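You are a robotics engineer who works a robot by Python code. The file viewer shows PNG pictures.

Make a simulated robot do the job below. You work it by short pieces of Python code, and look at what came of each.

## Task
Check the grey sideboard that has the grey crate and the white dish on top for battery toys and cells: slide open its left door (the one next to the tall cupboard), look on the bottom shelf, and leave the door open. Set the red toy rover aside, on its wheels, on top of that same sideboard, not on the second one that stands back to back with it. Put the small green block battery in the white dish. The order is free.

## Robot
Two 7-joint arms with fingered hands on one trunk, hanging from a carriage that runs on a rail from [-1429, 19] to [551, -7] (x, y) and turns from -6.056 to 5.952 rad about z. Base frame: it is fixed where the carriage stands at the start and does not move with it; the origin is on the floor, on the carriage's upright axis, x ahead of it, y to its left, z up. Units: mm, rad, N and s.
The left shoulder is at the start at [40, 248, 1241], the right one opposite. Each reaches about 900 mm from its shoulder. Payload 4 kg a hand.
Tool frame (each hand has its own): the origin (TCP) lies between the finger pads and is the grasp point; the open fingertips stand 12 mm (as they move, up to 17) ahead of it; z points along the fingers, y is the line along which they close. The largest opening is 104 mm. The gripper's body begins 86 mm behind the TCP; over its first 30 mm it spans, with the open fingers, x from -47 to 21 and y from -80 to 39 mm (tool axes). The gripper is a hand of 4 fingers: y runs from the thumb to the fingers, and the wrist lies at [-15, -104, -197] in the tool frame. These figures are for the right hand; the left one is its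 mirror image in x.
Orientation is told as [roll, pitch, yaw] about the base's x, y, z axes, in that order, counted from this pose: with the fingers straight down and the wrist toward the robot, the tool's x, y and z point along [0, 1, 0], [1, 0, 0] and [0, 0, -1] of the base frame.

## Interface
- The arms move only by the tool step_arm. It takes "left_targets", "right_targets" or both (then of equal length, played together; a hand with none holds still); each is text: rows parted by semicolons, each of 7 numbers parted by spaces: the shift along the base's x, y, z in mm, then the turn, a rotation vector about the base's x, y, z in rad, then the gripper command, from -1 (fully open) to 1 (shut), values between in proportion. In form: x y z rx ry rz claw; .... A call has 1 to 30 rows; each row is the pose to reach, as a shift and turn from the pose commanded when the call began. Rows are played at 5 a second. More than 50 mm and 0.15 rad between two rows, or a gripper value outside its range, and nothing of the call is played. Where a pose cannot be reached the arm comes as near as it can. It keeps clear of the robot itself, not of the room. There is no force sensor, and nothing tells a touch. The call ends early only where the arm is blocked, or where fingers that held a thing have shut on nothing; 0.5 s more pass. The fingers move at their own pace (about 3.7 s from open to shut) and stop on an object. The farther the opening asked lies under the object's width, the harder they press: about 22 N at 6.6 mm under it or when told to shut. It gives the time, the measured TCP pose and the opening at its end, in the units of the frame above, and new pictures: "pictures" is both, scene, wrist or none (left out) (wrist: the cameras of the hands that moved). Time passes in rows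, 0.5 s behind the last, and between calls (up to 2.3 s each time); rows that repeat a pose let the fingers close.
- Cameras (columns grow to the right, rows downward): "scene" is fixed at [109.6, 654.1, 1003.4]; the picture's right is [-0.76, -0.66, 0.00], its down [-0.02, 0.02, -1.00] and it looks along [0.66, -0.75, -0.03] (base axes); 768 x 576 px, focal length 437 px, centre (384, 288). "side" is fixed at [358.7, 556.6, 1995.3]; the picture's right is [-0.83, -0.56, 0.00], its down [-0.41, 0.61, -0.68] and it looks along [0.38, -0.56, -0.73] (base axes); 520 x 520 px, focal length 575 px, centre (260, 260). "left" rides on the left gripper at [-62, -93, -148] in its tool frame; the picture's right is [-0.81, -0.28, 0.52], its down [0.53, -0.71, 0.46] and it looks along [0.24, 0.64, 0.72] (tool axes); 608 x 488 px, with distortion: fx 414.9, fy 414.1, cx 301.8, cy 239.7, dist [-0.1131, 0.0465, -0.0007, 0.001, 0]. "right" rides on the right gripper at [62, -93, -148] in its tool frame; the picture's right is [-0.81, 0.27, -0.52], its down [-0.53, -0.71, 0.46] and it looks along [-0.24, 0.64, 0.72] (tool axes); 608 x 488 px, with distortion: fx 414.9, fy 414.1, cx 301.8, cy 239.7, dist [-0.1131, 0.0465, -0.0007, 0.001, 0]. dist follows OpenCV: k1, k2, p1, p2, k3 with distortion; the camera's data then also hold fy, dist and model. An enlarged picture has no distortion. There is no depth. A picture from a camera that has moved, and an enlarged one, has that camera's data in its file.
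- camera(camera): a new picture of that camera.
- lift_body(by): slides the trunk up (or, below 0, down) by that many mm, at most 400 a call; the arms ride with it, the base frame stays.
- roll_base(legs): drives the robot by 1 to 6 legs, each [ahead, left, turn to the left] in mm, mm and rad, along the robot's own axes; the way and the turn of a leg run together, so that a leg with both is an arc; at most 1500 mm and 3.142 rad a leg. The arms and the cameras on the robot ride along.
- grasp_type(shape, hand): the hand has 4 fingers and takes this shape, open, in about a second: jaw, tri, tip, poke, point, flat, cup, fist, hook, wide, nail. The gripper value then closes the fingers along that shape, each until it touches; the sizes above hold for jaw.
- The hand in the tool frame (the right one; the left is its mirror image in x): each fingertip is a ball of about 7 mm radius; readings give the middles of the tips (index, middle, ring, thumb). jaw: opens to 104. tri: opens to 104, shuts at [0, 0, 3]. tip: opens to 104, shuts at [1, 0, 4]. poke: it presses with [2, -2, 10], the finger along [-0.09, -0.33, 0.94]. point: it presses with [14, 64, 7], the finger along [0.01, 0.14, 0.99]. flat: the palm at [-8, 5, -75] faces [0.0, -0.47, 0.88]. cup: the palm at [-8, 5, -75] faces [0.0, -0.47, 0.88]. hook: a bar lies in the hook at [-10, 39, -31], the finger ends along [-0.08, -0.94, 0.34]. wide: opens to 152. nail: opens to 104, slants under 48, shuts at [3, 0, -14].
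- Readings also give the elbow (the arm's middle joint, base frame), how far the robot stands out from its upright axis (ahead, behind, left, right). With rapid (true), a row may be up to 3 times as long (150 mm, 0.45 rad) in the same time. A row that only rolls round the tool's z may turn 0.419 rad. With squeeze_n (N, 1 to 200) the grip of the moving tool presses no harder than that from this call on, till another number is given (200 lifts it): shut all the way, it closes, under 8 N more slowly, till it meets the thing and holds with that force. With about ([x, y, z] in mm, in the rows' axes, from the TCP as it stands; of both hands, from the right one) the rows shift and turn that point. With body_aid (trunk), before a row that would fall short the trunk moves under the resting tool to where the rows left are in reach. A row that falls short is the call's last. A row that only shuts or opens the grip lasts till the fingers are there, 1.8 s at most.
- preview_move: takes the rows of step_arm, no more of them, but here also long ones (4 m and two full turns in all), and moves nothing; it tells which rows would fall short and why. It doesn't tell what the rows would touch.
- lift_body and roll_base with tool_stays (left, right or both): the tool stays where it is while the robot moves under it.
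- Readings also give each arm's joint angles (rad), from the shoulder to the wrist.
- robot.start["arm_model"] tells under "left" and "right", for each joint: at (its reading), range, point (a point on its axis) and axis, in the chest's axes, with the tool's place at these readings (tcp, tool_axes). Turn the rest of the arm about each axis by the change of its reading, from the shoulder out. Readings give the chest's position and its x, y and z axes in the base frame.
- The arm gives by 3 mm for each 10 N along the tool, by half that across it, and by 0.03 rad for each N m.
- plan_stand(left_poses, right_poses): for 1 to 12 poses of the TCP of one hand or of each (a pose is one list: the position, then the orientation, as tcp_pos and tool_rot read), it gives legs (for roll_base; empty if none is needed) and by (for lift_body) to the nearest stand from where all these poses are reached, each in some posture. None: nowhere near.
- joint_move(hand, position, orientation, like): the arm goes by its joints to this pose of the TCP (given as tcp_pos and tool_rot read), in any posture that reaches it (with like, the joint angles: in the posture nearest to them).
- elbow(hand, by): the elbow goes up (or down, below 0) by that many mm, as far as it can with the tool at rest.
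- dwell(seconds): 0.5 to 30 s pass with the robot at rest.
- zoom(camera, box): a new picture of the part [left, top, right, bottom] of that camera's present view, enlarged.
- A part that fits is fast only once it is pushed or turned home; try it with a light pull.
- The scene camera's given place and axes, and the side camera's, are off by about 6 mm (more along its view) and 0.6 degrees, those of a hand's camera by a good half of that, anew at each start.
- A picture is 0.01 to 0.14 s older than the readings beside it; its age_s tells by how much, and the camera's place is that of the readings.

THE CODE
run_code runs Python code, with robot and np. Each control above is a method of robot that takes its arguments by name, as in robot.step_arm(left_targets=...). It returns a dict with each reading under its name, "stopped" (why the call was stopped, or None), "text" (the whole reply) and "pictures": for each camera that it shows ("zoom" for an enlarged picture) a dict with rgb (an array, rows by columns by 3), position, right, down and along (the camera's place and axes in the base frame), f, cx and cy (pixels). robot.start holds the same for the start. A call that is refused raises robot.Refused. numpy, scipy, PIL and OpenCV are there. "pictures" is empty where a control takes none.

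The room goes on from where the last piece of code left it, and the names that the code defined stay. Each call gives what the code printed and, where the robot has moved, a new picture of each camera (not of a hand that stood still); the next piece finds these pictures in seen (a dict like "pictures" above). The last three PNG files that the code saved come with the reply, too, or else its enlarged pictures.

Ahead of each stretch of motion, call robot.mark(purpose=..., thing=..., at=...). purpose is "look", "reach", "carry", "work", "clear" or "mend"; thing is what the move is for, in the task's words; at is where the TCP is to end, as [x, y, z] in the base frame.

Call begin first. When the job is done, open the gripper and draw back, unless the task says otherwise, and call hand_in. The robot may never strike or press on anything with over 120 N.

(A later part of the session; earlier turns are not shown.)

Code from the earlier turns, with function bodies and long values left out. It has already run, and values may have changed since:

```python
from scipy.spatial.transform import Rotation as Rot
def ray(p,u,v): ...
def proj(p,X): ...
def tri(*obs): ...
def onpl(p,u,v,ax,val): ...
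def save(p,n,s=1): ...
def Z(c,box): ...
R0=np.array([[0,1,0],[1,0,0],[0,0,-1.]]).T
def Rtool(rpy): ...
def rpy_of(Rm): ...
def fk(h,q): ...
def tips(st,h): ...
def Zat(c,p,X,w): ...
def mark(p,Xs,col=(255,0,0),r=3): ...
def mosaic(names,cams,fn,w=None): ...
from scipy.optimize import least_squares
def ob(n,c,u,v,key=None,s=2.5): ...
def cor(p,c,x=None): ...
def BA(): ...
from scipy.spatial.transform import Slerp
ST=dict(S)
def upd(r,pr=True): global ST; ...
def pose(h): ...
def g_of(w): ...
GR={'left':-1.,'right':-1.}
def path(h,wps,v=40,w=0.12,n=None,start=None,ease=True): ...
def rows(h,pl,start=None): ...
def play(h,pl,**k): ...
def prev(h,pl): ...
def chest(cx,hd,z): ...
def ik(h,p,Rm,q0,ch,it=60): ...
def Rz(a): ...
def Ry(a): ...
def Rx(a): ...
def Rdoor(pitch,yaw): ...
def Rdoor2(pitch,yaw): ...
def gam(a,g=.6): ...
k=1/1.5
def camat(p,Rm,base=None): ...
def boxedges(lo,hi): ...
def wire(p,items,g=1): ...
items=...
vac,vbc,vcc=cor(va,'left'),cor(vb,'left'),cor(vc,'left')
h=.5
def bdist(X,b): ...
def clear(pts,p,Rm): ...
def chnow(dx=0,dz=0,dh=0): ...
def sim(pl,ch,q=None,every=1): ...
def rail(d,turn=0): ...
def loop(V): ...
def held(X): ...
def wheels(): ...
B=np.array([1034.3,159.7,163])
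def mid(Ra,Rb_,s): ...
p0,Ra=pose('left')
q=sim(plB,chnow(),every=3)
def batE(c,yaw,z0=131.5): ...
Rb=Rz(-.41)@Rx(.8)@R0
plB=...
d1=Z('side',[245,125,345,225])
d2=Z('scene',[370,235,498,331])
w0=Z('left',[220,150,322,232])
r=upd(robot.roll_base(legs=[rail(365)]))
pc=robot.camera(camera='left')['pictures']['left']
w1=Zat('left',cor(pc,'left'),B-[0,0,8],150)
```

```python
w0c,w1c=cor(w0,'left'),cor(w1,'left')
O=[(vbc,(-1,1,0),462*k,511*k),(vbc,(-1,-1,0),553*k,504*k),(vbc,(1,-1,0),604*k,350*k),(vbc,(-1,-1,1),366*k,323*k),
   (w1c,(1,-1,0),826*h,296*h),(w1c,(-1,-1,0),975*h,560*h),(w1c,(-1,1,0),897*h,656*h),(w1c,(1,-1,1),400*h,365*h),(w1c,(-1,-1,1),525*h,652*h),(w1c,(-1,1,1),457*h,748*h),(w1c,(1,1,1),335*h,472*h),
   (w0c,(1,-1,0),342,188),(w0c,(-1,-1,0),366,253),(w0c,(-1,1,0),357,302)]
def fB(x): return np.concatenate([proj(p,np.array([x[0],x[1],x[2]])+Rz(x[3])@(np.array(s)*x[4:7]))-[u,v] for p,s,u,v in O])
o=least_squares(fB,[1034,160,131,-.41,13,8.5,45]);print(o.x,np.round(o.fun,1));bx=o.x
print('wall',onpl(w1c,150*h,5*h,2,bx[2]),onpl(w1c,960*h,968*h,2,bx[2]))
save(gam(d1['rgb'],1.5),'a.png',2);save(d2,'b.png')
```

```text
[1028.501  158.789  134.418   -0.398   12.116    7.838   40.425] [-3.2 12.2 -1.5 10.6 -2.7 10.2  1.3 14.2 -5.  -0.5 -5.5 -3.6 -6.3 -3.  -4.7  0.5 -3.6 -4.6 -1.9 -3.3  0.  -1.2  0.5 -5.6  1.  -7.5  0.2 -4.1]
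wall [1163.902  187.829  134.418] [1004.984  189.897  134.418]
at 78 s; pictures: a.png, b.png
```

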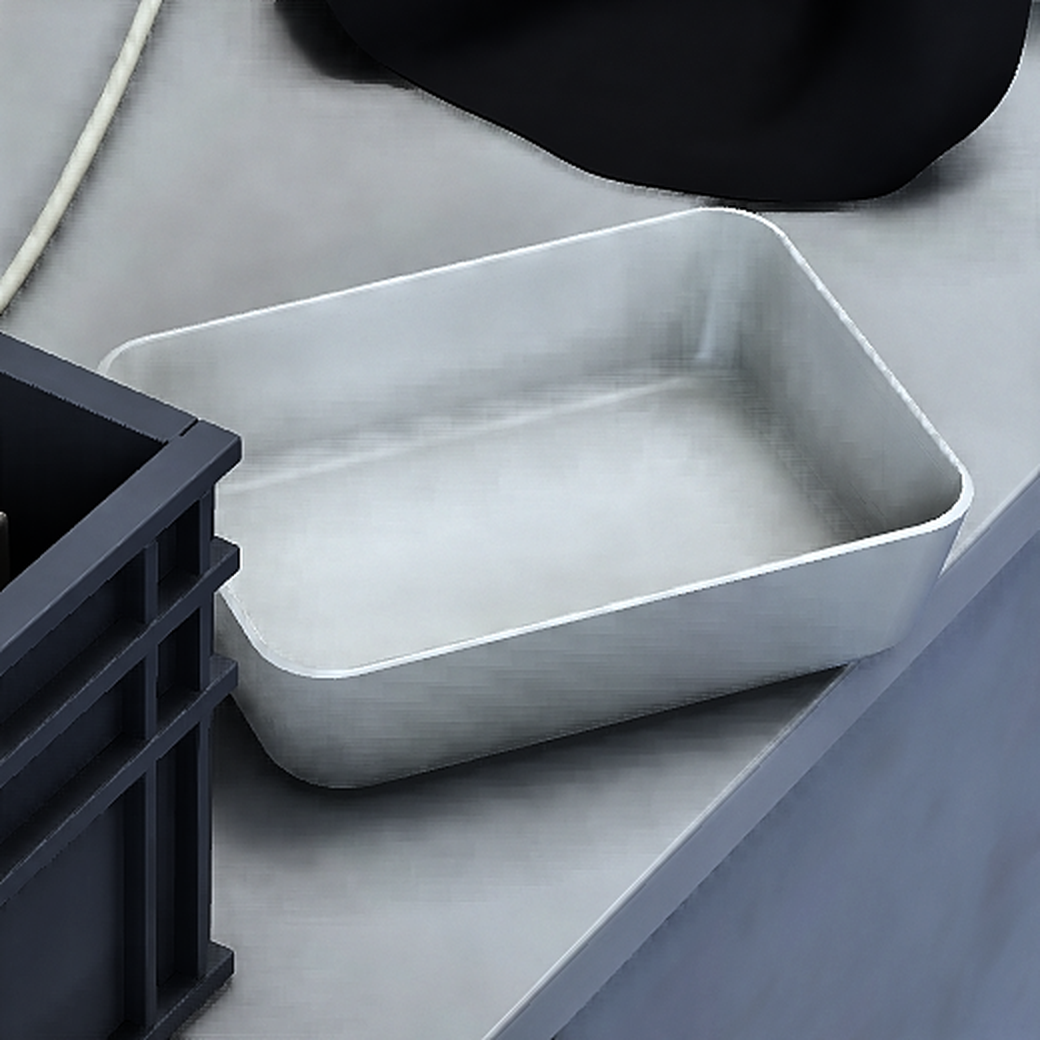

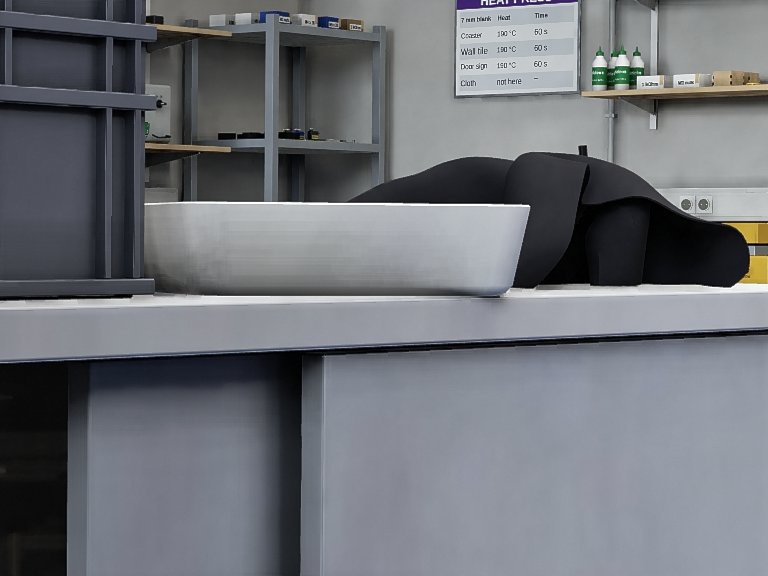

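```python
Rb=Rz(-.40)@Rx(.8)@R0;Bp=np.array([1030,160.,161]);T=Bp-Rb@[-1,0,3.5]
pl=path('left',[(T-Rb@[-12,0,45],Rb,g_of(50)),(T,Rb,g_of(44))],v=8.5)
print(len(pl));r=play('left',pl);print(ST['left_fingertips'],tips(ST,'left'))
w2=Z('left',[240,230,450,400]);save(wire(cor(w2,'left'),[([tuple(np.array([1030,160,133.5])+Rz(-.4)@np.array(x) for x in e) for e in boxedges([-12.2,-7.9,0],[12.2,7.9,41])],'red')],.5),'a.png',2)
```

```text
14
t 81.4 stopped None base [464.9, -5.3, -0.613] chest [465.4, -6.8, 881.4]
  left [1030.8, 159.2, 163.8] [0.803, -0.006, -0.403] w 45.6 elb [710.8, 243.3, 570.1] q [-0.035, 0.346, -0.452, 0.967, -0.934, -0.909, 1.079]
  right [707.8, -574.2, 867.7] [0.0, 0.0, -0.608] w 103.9 elb [263.2, -479.1, 1070.9] q [-0.202, 2.19, 0.431, 1.948, 1.803, -0.97, 0.689]
[[-0.4, 30.1, 4.4], [8.7, -4.3, -47.0], [25.0, -6.9, -55.2], [0.0, -31.1, 2.0]] [[1059.639  150.044  160.637]
 [1015.739  135.431  202.677]
 [1015.377  141.48   220.083]
 [1002.764  172.717  162.224]]
at 81 s; pictures: scene, left, side, a.png
```

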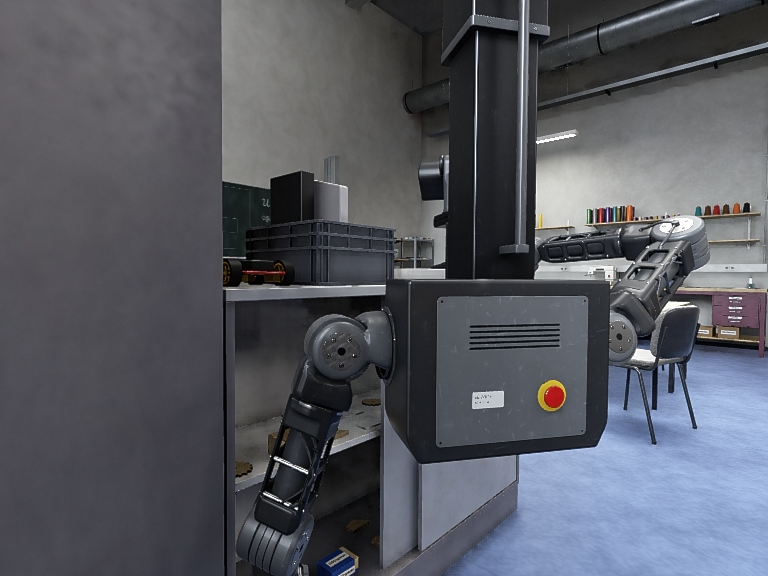

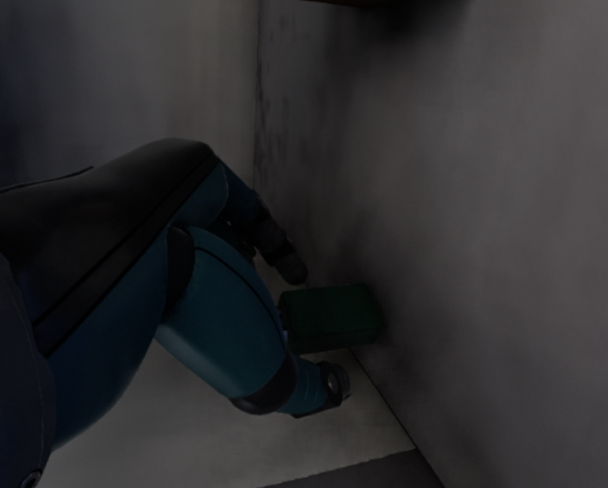

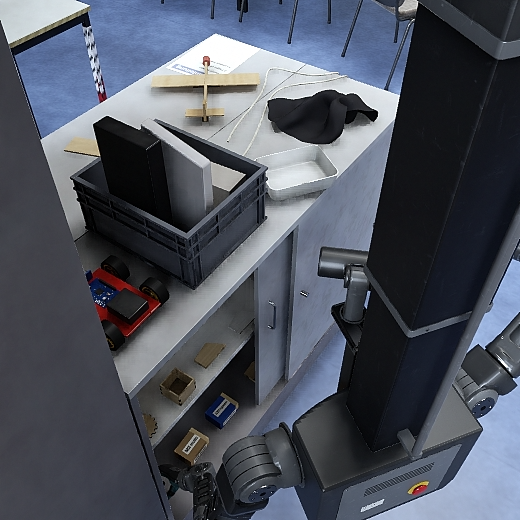

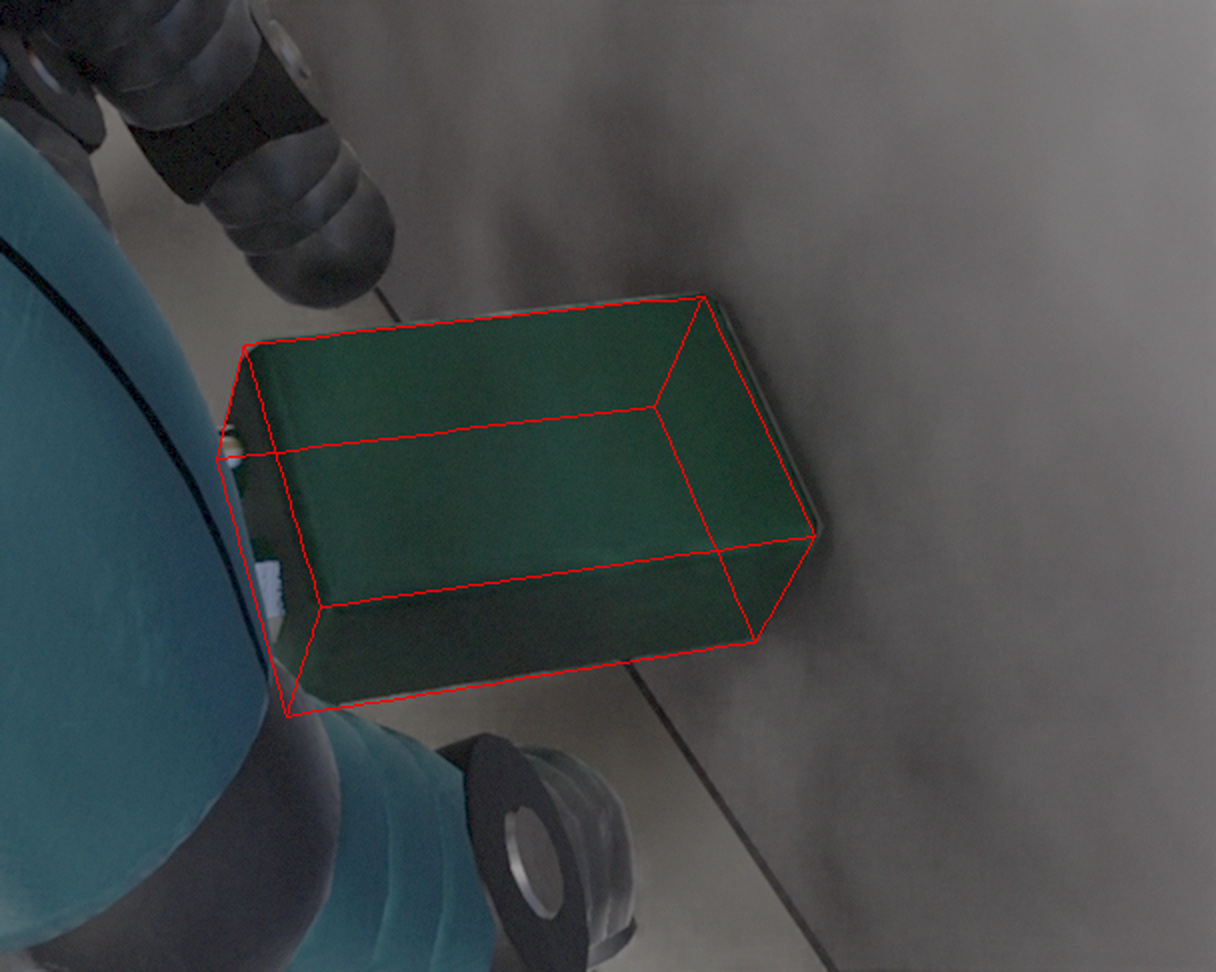

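```python
r=play('left',[(*pose('left'),1.0)],squeeze_n=12);print(ST['left_fingertips'])
pg,Rgm=pose('left')
BE=[tuple(np.array([1030,160,133.])+Rz(-.4)@np.array(x) for x in e) for e in boxedges([-12.2,-7.9,0],[12.2,7.9,41])]
w3=Z('left',[240,230,450,400]);im3=wire(cor(w3,'left'),[(BE,'red')],.5)
if 18<r['left_gripper_width']<29:
    robot.mark(purpose='carry',thing='small green block battery',at=[1000,-575,1004])
    Rb2=Rz(-.40)@Rx(.7)@R0
    pl=path('left',[([1027,152,190],Rb,1.),([985,122,235],Rb,1.),([830,85,265],Rb2,1.)],v=22)
    sim(pl,chnow(),every=4)
    r=play('left',pl);print(ST['left_fingertips'])
w4=Z('left',[240,230,450,400]);save(np.hstack([im3,wire(cor(w4,'left'),[([held(e) for e in BE],'red')],.5)]),'a.png')
d1c,d2c=cor(d1,'side'),cor(d2,'scene')
print('rim corner',tri((d1c,968*h,500*h),(d2c,529,205)))
zr=tri((d1c,968*h,500*h),(d2c,529,205))[0][2]
DC=np.array([onpl(d1c,u*h,v*h,2,zr) for u,v in[(752,198),(998,508),(285,690),(80,358)]]);print(DC,DC.mean(0))
```

```text
t 83.4 stopped None base [464.9, -5.3, -0.613] chest [465.4, -6.8, 881.4]
  left [1030.7, 159.5, 163.9] [0.802, -0.007, -0.402] w 23.5 elb [710.8, 243.3, 570.1] q [-0.035, 0.346, -0.452, 0.967, -0.934, -0.909, 1.079]
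  right [707.8, -574.2, 867.7] [0.0, 0.0, -0.608] w 103.9 elb [263.2, -479.1, 1070.9] q [-0.202, 2.19, 0.431, 1.948, 1.803, -0.97, 0.689]
[[-0.8, 18.8, 4.1], [8.0, -3.3, -52.3], [25.2, -7.0, -59.2], [0.1, -17.0, 3.0]]
[1030.  158.  172.] [-0.06  0.36 -0.44  1.03 -0.91 -0.93  1.04] 0.001 elb [707. 251. 572.] [(43, 'hand', 'wall'), (51, 'fore', 'wall'), (63, 'fore', 'cupboard')]
[992. 125. 231.] [-0.21  0.38 -0.42  1.4  -0.84 -1.12  0.86] 0.0 elb [673. 283. 576.] [(76, 'hand', 'wall'), (90, 'fore', 'wall'), (95, 'knuck', 'wall')]
[922. 100. 255.] [-0.34  0.35 -0.46  1.61 -0.87 -1.23  0.85] 0.0 elb [633. 299. 581.] [(106, 'hand', 'wall'), (117, 'knuck', 'wall'), (132, 'hand', 'cupboard')]
[839.  86. 265.] [-0.48  0.31 -0.53  1.73 -0.97 -1.3   0.92] 0.0 elb [590. 312. 590.] [(136, 'knuck', 'wall'), (157, 'hand', 'wall'), (163, 'knuck', 'cupboard')]
[830.  85. 265.] [-0.49  0.31 -0.54  1.74 -0.98 -1.3   0.93] 0.0 elb [586. 313. 592.] [(139, 'knuck', 'wall'), (163, 'hand', 'wall'), (165, 'knuck', 'cupboard')]
t 86.7 stopped None base [464.9, -5.3, -0.613] chest [465.3, -6.9, 881.2]
  left [829.7, 84.6, 266.1] [0.698, 0.005, -0.402] w 23.1 elb [582.8, 313.4, 592.3] q [-0.49, 0.304, -0.541, 1.742, -0.974, -1.304, 0.92]
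  right [707.7, -574.3, 867.7] [0.0, 0.0, -0.608] w 103.9 elb [263.2, -479.1, 1070.9] q [-0.202, 2.19, 0.431, 1.946, 1.803, -0.97, 0.689]
[[-0.8, 18.8, 4.1], [8.3, -2.3, -58.1], [25.4, -4.9, -66.4], [0.1, -17.0, 3.0]]
rim corner (array([ 880.199, -576.837, 1019.367]), [0.4, 0.4])
[[ 993.771 -659.365 1019.367]
 [ 872.495 -578.024 1019.367]
 [ 984.692 -413.113 1019.367]
 [1104.78  -496.111 1019.367]] [ 988.934 -536.653 1019.367]
at 87 s; pictures: scene, left, side, a.png
```

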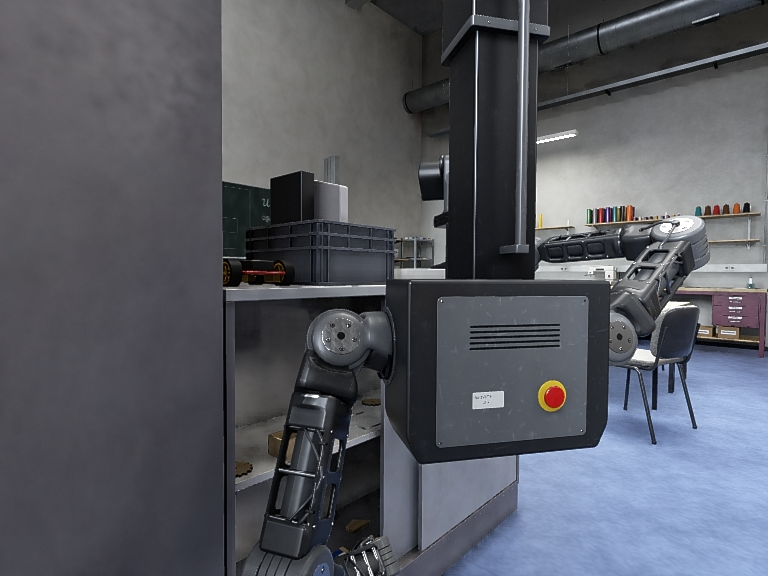

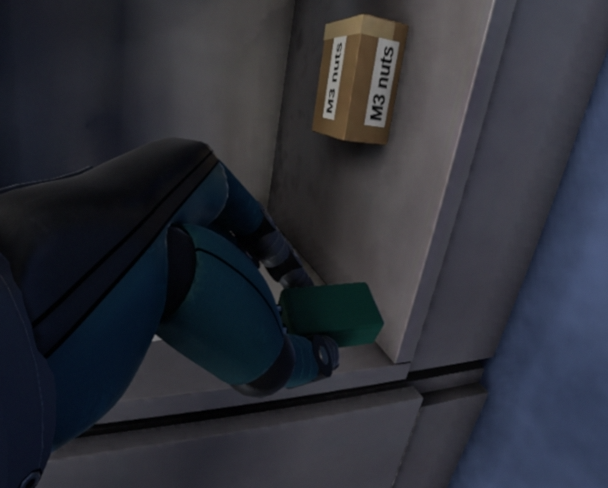

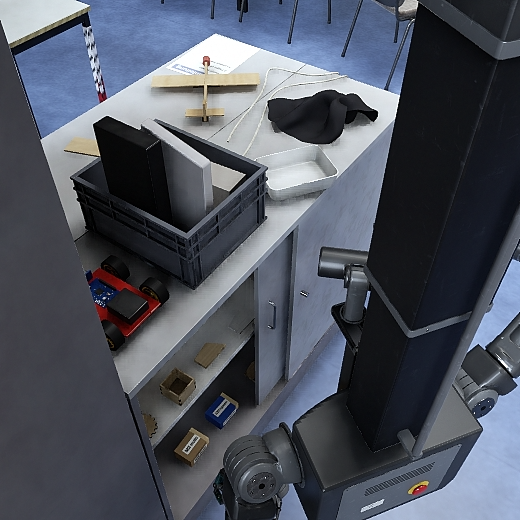

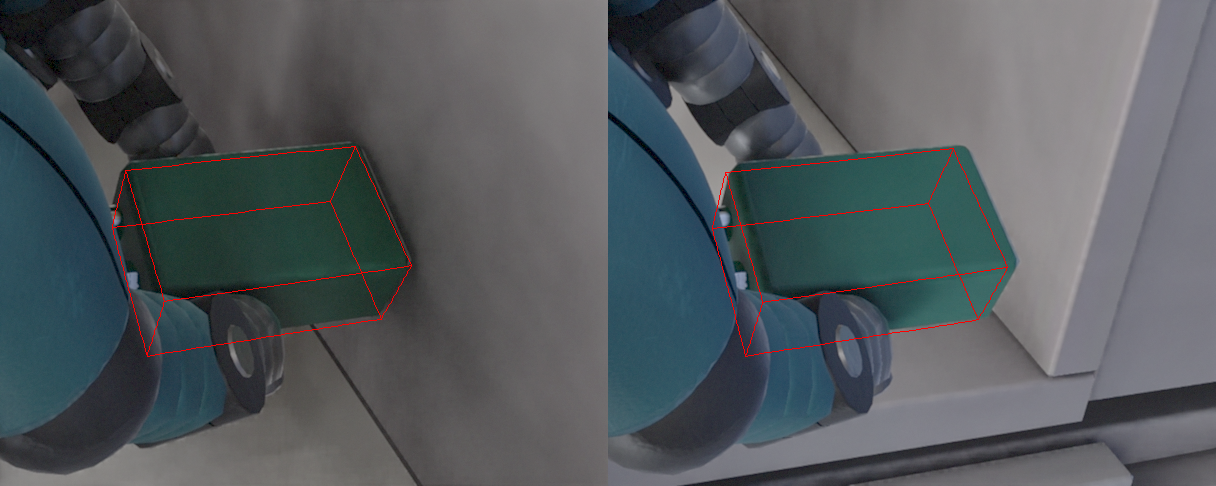

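```python
r=upd(robot.lift_body(by=400))
if r['stopped'] is None: r=upd(robot.roll_base(legs=[[0,0,-.6]]))
Rq=Rz(-1.0)@Rx(.8)@R0;Bd=np.array([998,-530,972+28.5]);Td=Bd-Rq@[-1,0,3.5]
plC=path('left',[([795,-330,950],Rq,1.),([840,-440,1075],Rq,1.),([930,-505,1090],Rq,1.),(Td+[0,0,45],Rq,1.)],v=34)
sim(plC+[(Td,Rq,1)],chnow(),every=2);prev('left',plC+[(Td,Rq,1.)]);print(Td)
```

```text
t 92.0 stopped None base [464.9, -5.3, -0.613] chest [464.8, -6.4, 1280.6]
  left [830.1, 84.3, 665.5] [0.697, 0.005, -0.403] w 22.4 elb [589.0, 312.9, 990.5] q [-0.485, 0.311, -0.548, 1.742, -0.965, -1.311, 0.923]
  right [707.1, -573.8, 1266.4] [0.0, 0.0, -0.608] w 103.9 elb [264.8, -481.8, 1470.8] q [-0.204, 2.189, 0.433, 1.946, 1.801, -0.972, 0.689]
t 94.1 stopped None base [465.3, -6.8, -1.215] chest [465.0, -6.4, 1280.7]
  left [817.0, -138.8, 665.0] [0.697, 0.007, -1.005] w 22.1 elb [745.5, 190.5, 993.9] q [-0.485, 0.312, -0.548, 1.742, -0.965, -1.311, 0.923]
  right [343.5, -612.3, 1266.9] [-0.001, 0.0, -1.214] w 103.9 elb [29.3, -284.3, 1468.3] q [-0.202, 2.189, 0.435, 1.946, 1.803, -0.972, 0.689]
[ 815. -145.  676.] [-0.48  0.31 -0.55  1.77 -0.96 -1.33  0.89] 0.001 elb [747. 187. 990.] [(96, 'upper', 'cupboard'), (98, 'upper', 'top'), (101, 'elb', 'cupboard')]
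[ 806. -175.  727.] [-0.45  0.28 -0.56  1.9  -0.96 -1.44  0.74] 0.0 elb [740. 176. 984.] [(104, 'upper', 'top'), (106, 'upper', 'cupboard'), (109, 'elb', 'top')]
[ 800. -211.  784.] [-0.38  0.22 -0.57  2.   -0.96 -1.55  0.58] 0.0 elb [731. 151. 974.] [(112, 'upper', 'top'), (117, 'elb', 'top'), (119, 'knuck', 'top')]
[ 796. -249.  840.] [-0.27  0.16 -0.59  2.06 -0.98 -1.66  0.41] 0.0 elb [722. 112. 962.] [(99, 'knuck', 'top'), (121, 'upper', 'top'), (126, 'elb', 'top')]
[ 795. -287.  894.] [-0.13  0.08 -0.6   2.07 -1.   -1.76  0.26] 0.0 elb [714.  63. 955.] [(98, 'knuck', 'top'), (124, 'knuck', 'rdoor'), (129, 'upper', 'top')]
[ 795. -327.  946.] [ 0.02  0.   -0.6   2.04 -1.02 -1.84  0.12] 0.0 elb [707.   6. 957.] [(111, 'knuck', 'top'), (119, 'knuck', 'rdoor'), (136, 'upper', 'top')]
[ 802. -369. 1003.] [ 0.2  -0.08 -0.56  1.98 -1.02 -1.9  -0.01] 0.0 elb [705. -57. 970.] [(137, 'knuck', 'top'), (138, 'knuck', 'rdoor'), (138, 'upper', 'top')]
[ 823. -413. 1056.] [ 0.4  -0.13 -0.48  1.88 -0.99 -1.92 -0.11] 0.0 elb [ 710. -116.  996.] [(135, 'upper', 'top'), (140, 'elb', 'top'), (158, 'knuck', 'top')]
[ 853. -455. 1080.] [ 0.54 -0.15 -0.4   1.74 -0.94 -1.87 -0.14] 0.0 elb [ 721. -154. 1021.] [(129, 'upper', 'top'), (134, 'elb', 'top'), (162, 'knuck', 'top')]
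[ 911. -495. 1089.] [ 0.67 -0.12 -0.29  1.56 -0.86 -1.77 -0.14] 0.0 elb [ 746. -181. 1047.] [(116, 'upper', 'top'), (121, 'elb', 'top'), (150, 'fore', 'top')]
[ 967. -521. 1075.] [ 0.74 -0.07 -0.22  1.4  -0.79 -1.64 -0.11] 0.0 elb [ 769. -192. 1062.] [(103, 'upper', 'top'), (108, 'elb', 'top'), (127, 'fore', 'top')]
[ 996. -531. 1049.] [ 0.75 -0.04 -0.19  1.3  -0.77 -1.55 -0.07] 0.001 elb [ 780. -191. 1064.] [(95, 'upper', 'top'), (100, 'elb', 'top'), (107, 'fore', 'crate')]
[ 996. -531. 1004.] [ 0.7  -0.03 -0.2   1.26 -0.77 -1.48  0.  ] 0.0 elb [ 777. -180. 1052.] [(67, 'knuck', 'top'), (79, 'hand', 'top'), (87, 'elb', 'top')]
every row is in reach
left fingertips at the last pose, as now bent (base frame): [[1009.0, -545.0, 1001.0], [965.0, -549.0, 1050.0], [969.0, -544.0, 1068.0], [988.0, -515.0, 1002.0]]
[ 996.474 -530.98  1003.656]
at 94 s; pictures: scene, right, left, side
```

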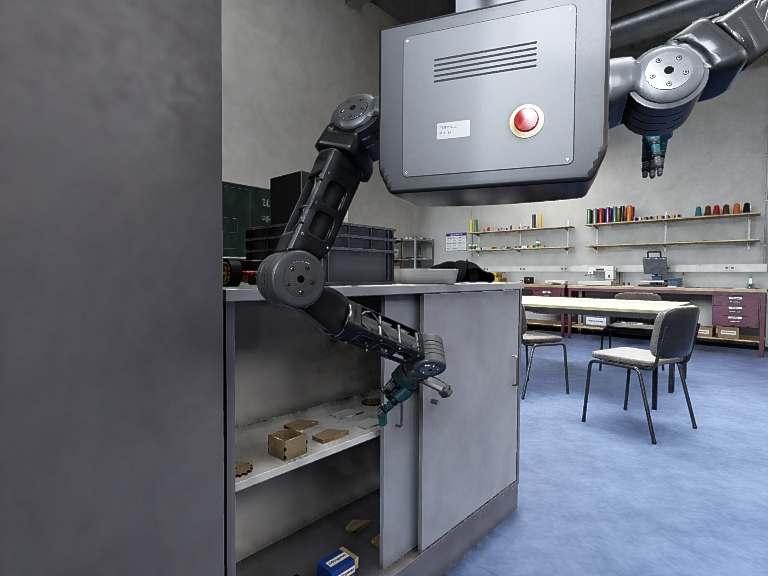

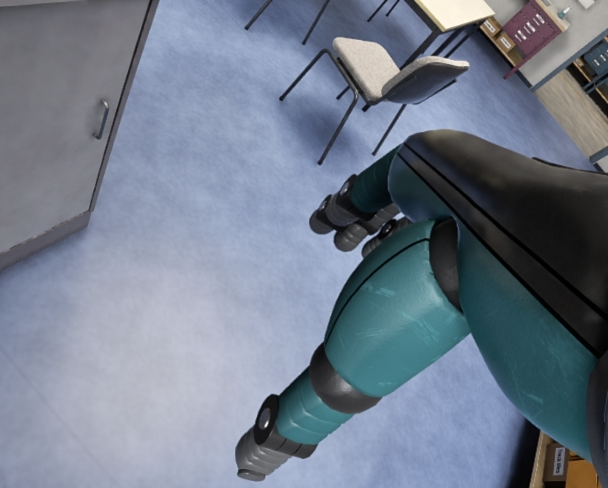

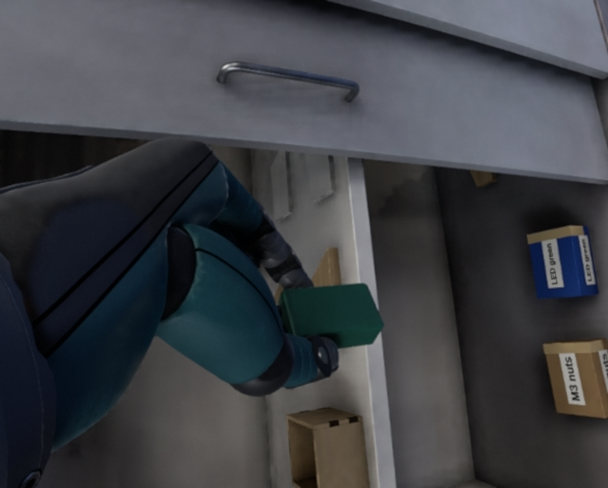

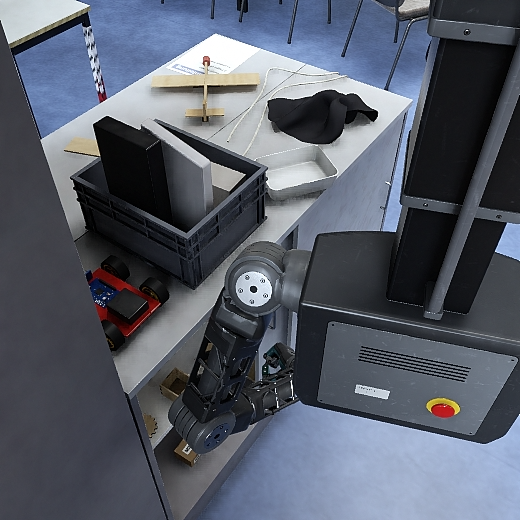

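```python
Rt=Rz(-1.0)@Ry(-.2)@Rx(.75)@R0
plC=path('left',[([795,-330,950],Rt,1.),([840,-440,1075],Rt,1.),([930,-505,1088],mid(Rt,Rq,.5),1.),(Td+[0,0,40],Rq,1.)],v=34)
r=play('left',plC)
e1=Z('side',[245,120,345,220]);e2=Z('scene',[370,215,498,311]);pc=cor(robot.camera(camera='left')['pictures']['left'],'left')
HE=[held(e) for e in BE]
save(wire(cor(e1,'side'),[(HE,'red'),(loop(DC),'blue')]),'a.png',1.5);save(wire(cor(e2,'scene'),[(HE,'red')]),'b.png');save(wire(pc,[(HE,'red'),(loop(DC),'blue')]),'c.png',2)
```

```text
t 99.2 stopped None base [465.2, -6.8, -1.215] chest [465.1, -6.5, 1280.6]
  left [998.1, -529.1, 1043.3] [0.803, -0.004, -1.002] w 23.1 elb [819.9, -178.9, 1070.6] q [0.777, 0.112, -0.377, 1.307, -0.572, -1.627, 0.047]
  right [342.7, -612.6, 1269.2] [-0.001, 0.0, -1.214] w 103.9 elb [29.6, -285.6, 1470.9] q [-0.204, 2.189, 0.433, 1.946, 1.801, -0.972, 0.689]
at 99 s; pictures: scene, left, side, a.png, b.png, c.png
```

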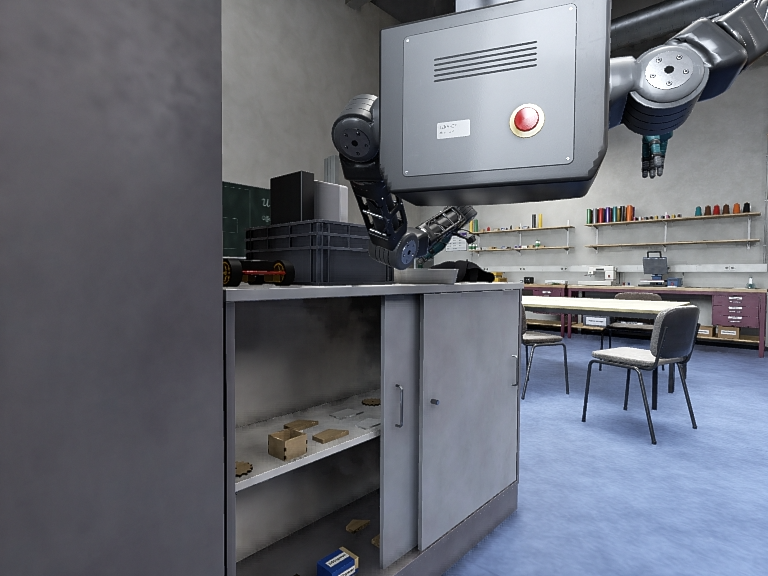

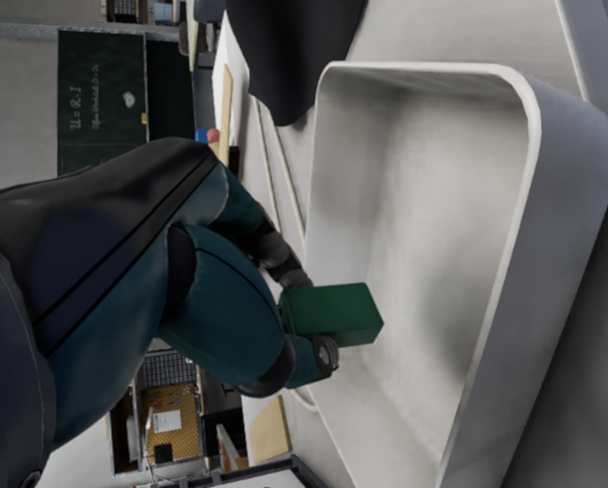

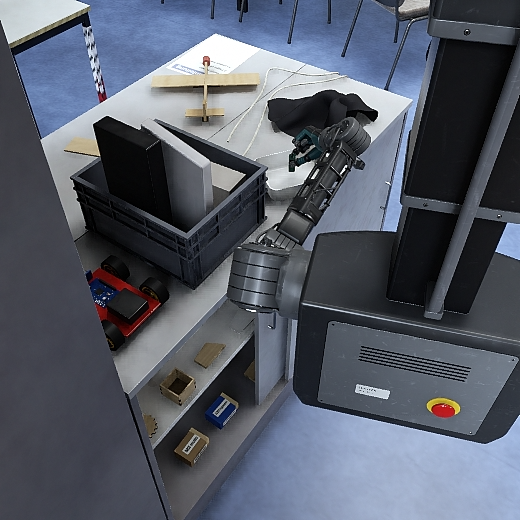

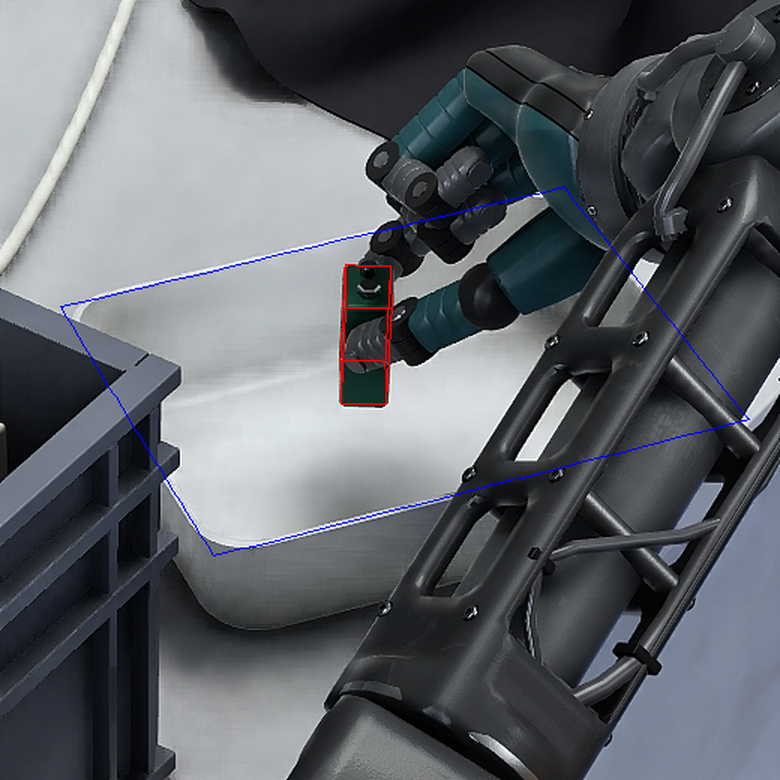

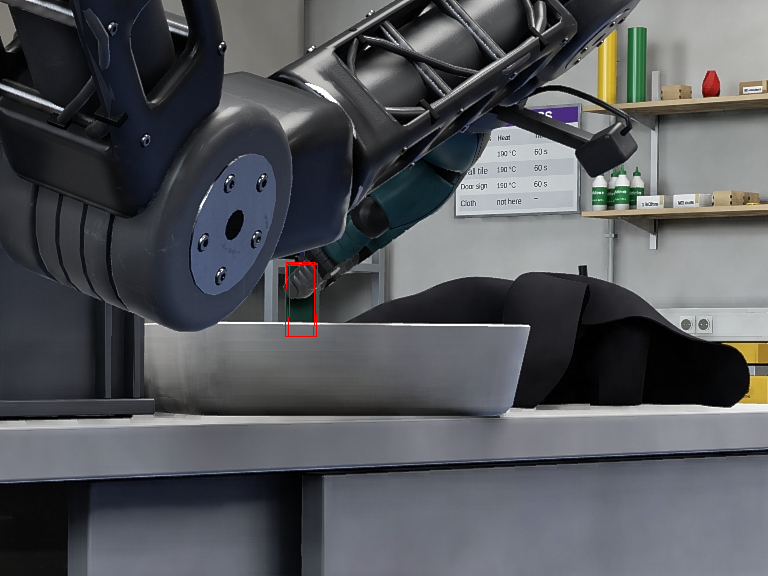

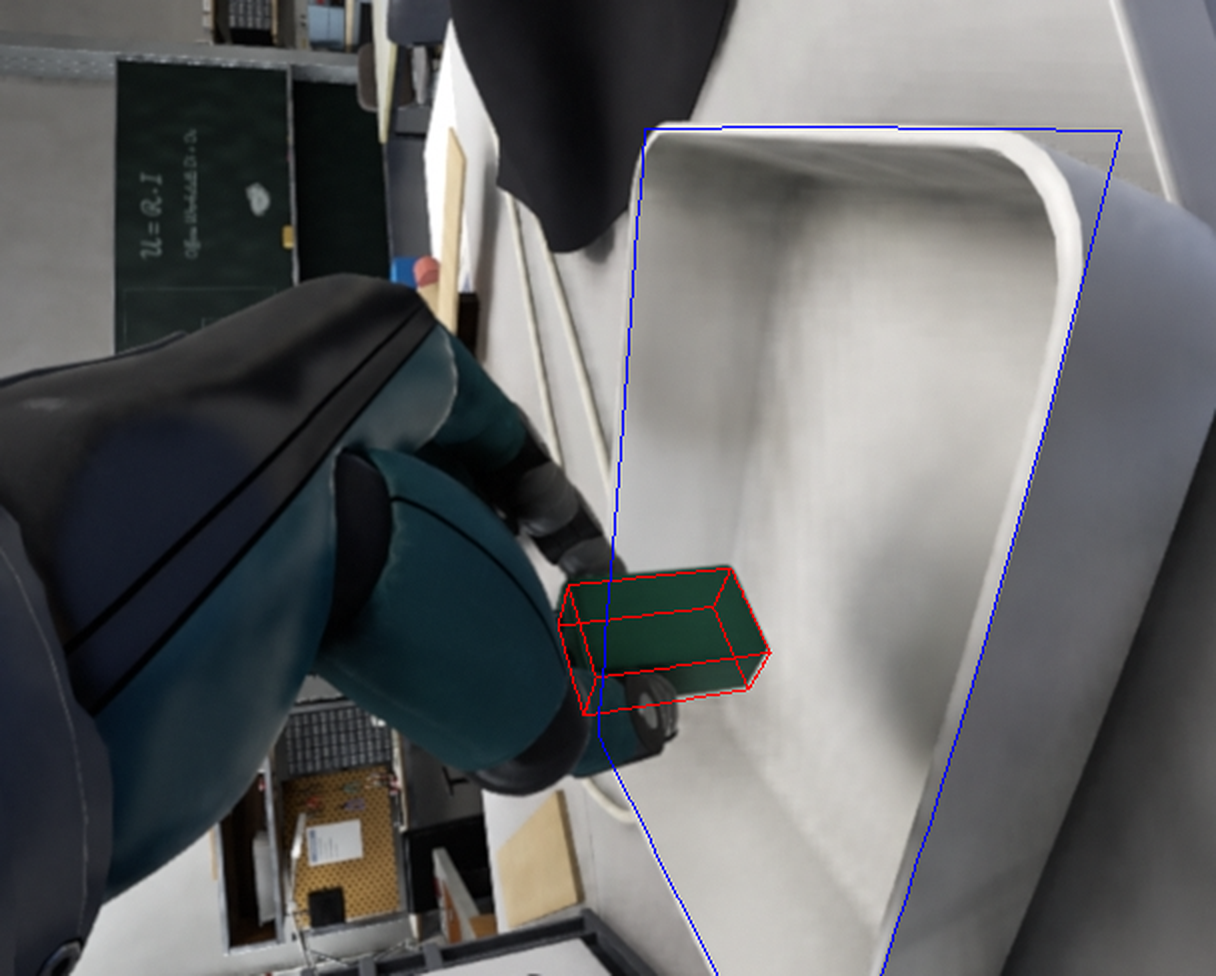

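```python
f0=Z('left',[240,230,450,400])
r=play('left',path('left',[([998,-530,1002.7],Rq,1.)],v=8))
f1=Z('left',[240,230,450,400])
robot.mark(purpose='clear',thing='small green block battery',at=[830,-520,1110])
r=play('left',[(*pose('left'),g_of(48))])
f2=Z('left',[240,230,450,400]);save(np.hstack([f0['rgb'],f1['rgb'],f2['rgb']]),'a.png');print(ST['left_fingertips'])
```

```text
t 101.1 stopped None base [465.2, -6.8, -1.215] chest [465.5, -6.7, 1280.4]
  left [997.1, -532.3, 1007.2] [0.803, 0.0, -1.001] w 23.6 elb [830.3, -173.7, 1067.0] q [0.761, 0.143, -0.443, 1.251, -0.529, -1.588, 0.14]
  right [343.2, -612.8, 1269.4] [-0.001, 0.0, -1.214] w 103.9 elb [29.6, -285.6, 1470.9] q [-0.204, 2.189, 0.433, 1.946, 1.803, -0.972, 0.689]
t 102.5 stopped None base [465.2, -6.8, -1.215] chest [465.2, -6.5, 1280.3]
  left [996.6, -531.1, 1003.8] [0.803, 0.005, -1.001] w 48.7 elb [824.9, -173.4, 1069.6] q [0.757, 0.143, -0.443, 1.25, -0.525, -1.588, 0.14]
  right [342.9, -612.6, 1269.3] [-0.001, 0.0, -1.214] w 103.9 elb [29.6, -285.6, 1470.9] q [-0.204, 2.189, 0.435, 1.944, 1.803, -0.972, 0.689]
[[-0.2, 31.1, 3.8], [8.5, -4.4, -48.0], [24.7, -5.9, -56.1], [-0.1, -31.4, 2.8]]
at 103 s; pictures: scene, left, side, a.png
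```

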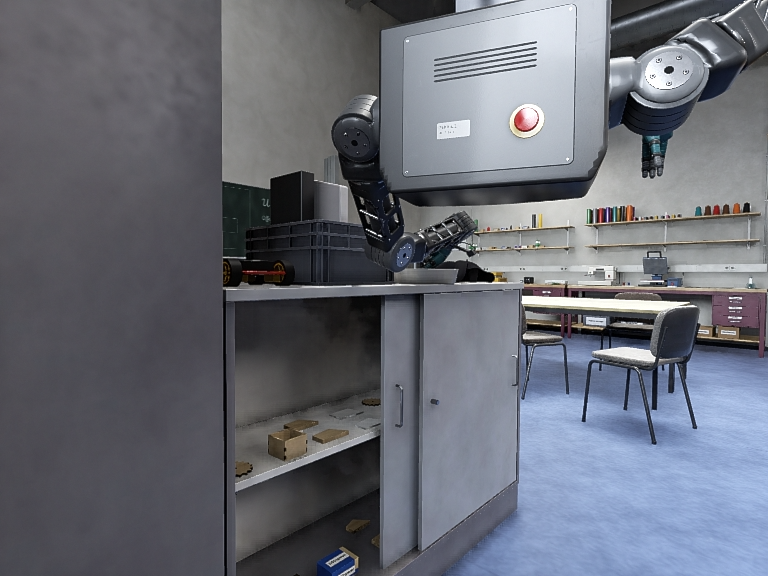

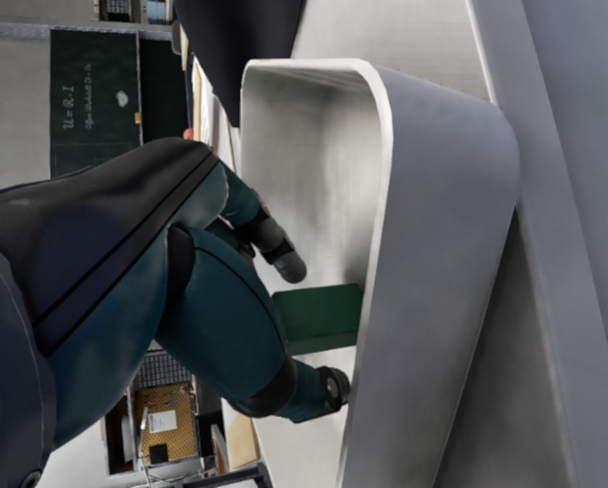

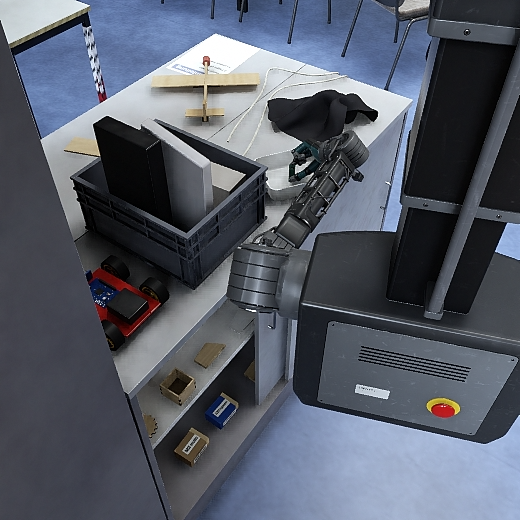

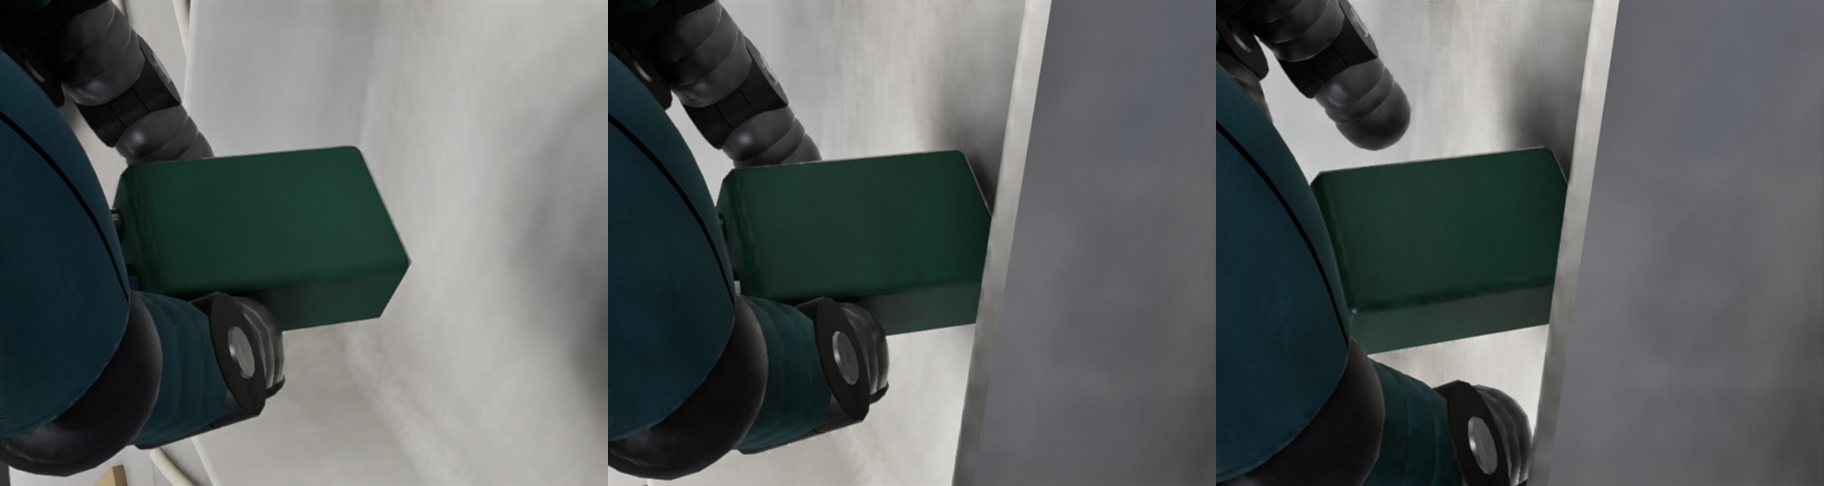

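```python
pl=path('left',[([985,-538,1055],Rq,g_of(52)),([930,-555,1100],mid(Rq,Rt,.4),g_of(72)),([815,-570,1110],Rt,-1.)],v=22)
sim(pl,chnow(),every=4)
r=play('left',pl)
e1=Z('side',[245,125,345,225]);e2=Z('side',[60,230,210,380]);e3=Z('scene',[200,230,560,500]);e4=Z('side',[130,310,340,520])
save(np.hstack([wire(cor(e1,'side'),[(loop(DC),'blue')]),gam(e2['rgb'],.75),gam(e4['rgb'],.75)]),'a.png');save(gam(e3['rgb'],.75),'b.png')
```

```text
[ 996. -532. 1011.] [ 0.77  0.14 -0.44  1.26 -0.52 -1.6   0.13] 0.0 elb [ 828. -175. 1067.] [(63, 'upper', 'top'), (68, 'elb', 'top'), (73, 'elb', 'crate')]
[ 969. -544. 1077.] [ 0.85  0.1  -0.45  1.3  -0.54 -1.7   0.08] 0.0 elb [ 821. -197. 1088.] [(84, 'upper', 'crate'), (85, 'upper', 'top'), (88, 'elb', 'crate')]
[ 899. -561. 1105.] [ 0.88 -0.   -0.53  1.33 -0.62 -1.77  0.16] 0.0 elb [ 790. -213. 1094.] [(109, 'upper', 'top'), (114, 'elb', 'top'), (115, 'upper', 'crate')]
[ 823. -570. 1110.] [ 0.88 -0.11 -0.62  1.32 -0.71 -1.82  0.27] 0.001 elb [ 753. -222. 1094.] [(136, 'upper', 'top'), (141, 'elb', 'top'), (152, 'upper', 'crate')]
[ 815. -570. 1110.] [ 0.88 -0.12 -0.63  1.31 -0.71 -1.83  0.28] 0.0 elb [ 749. -223. 1095.] [(139, 'upper', 'top'), (144, 'elb', 'top'), (156, 'upper', 'crate')]
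t 105.8 stopped None base [465.2, -6.8, -1.215] chest [465.4, -6.6, 1280.2]
  left [814.0, -571.5, 1108.6] [0.748, -0.202, -1.0] w 98.3 elb [780.1, -225.6, 1111.3] q [0.953, -0.028, -0.775, 1.311, -0.524, -1.894, 0.387]
  right [343.1, -612.7, 1269.3] [-0.001, 0.0, -1.214] w 103.9 elb [29.6, -285.6, 1470.9] q [-0.204, 2.19, 0.435, 1.944, 1.803, -0.972, 0.689]
at 106 s; pictures: scene, left, side, a.png, b.png
```

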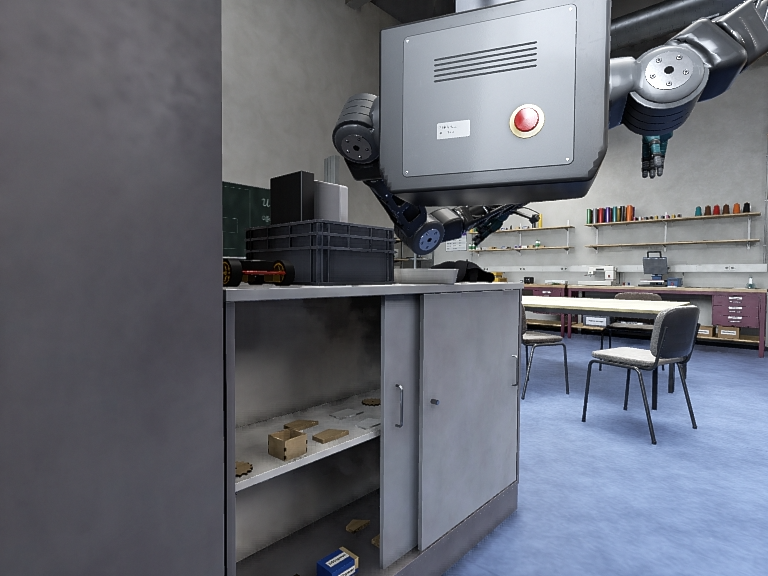

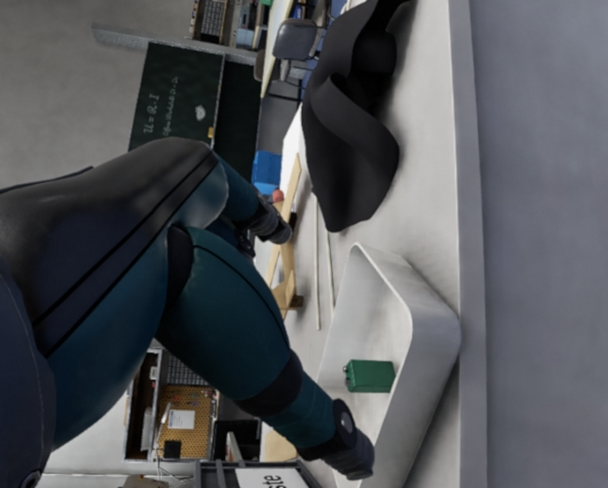

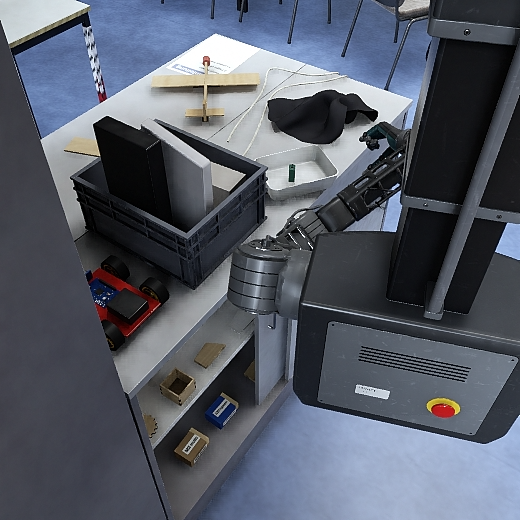

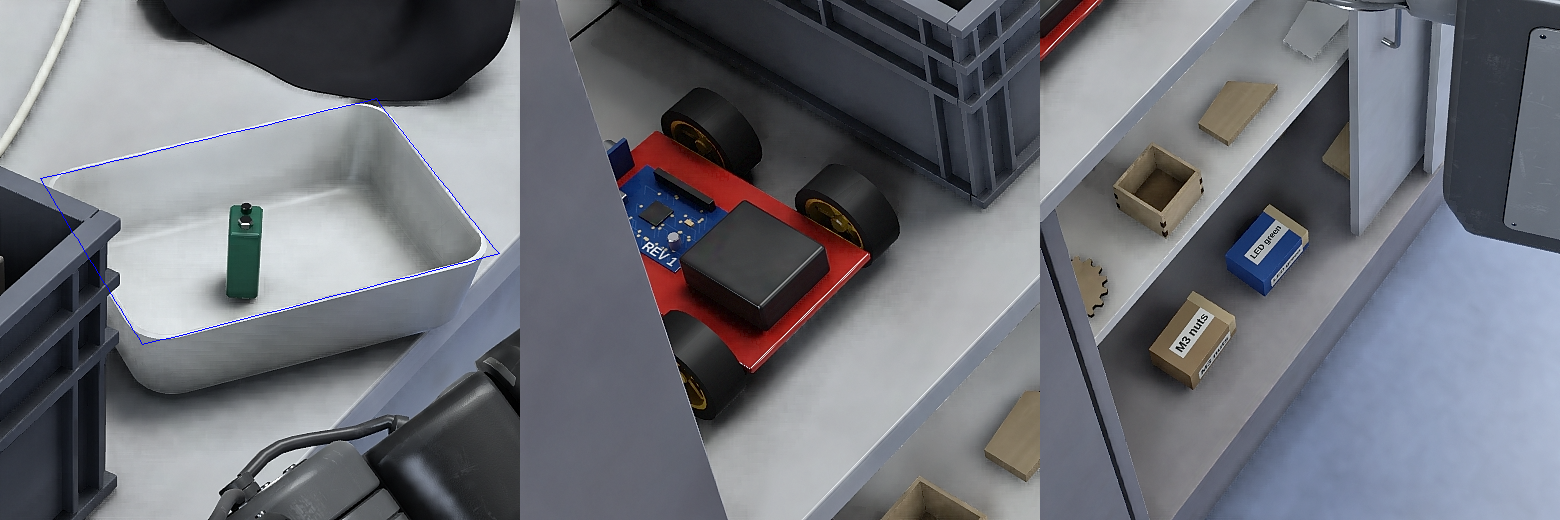

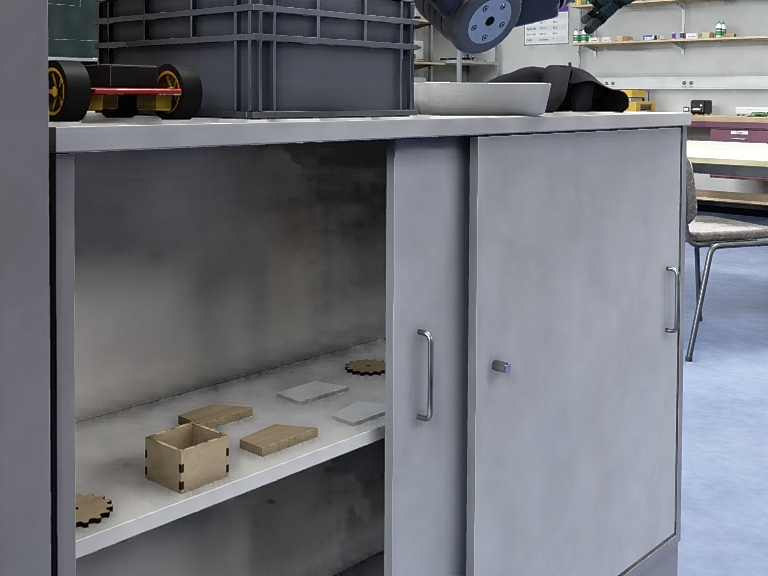

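Request:
hand_in()

```text
Handed in.
```

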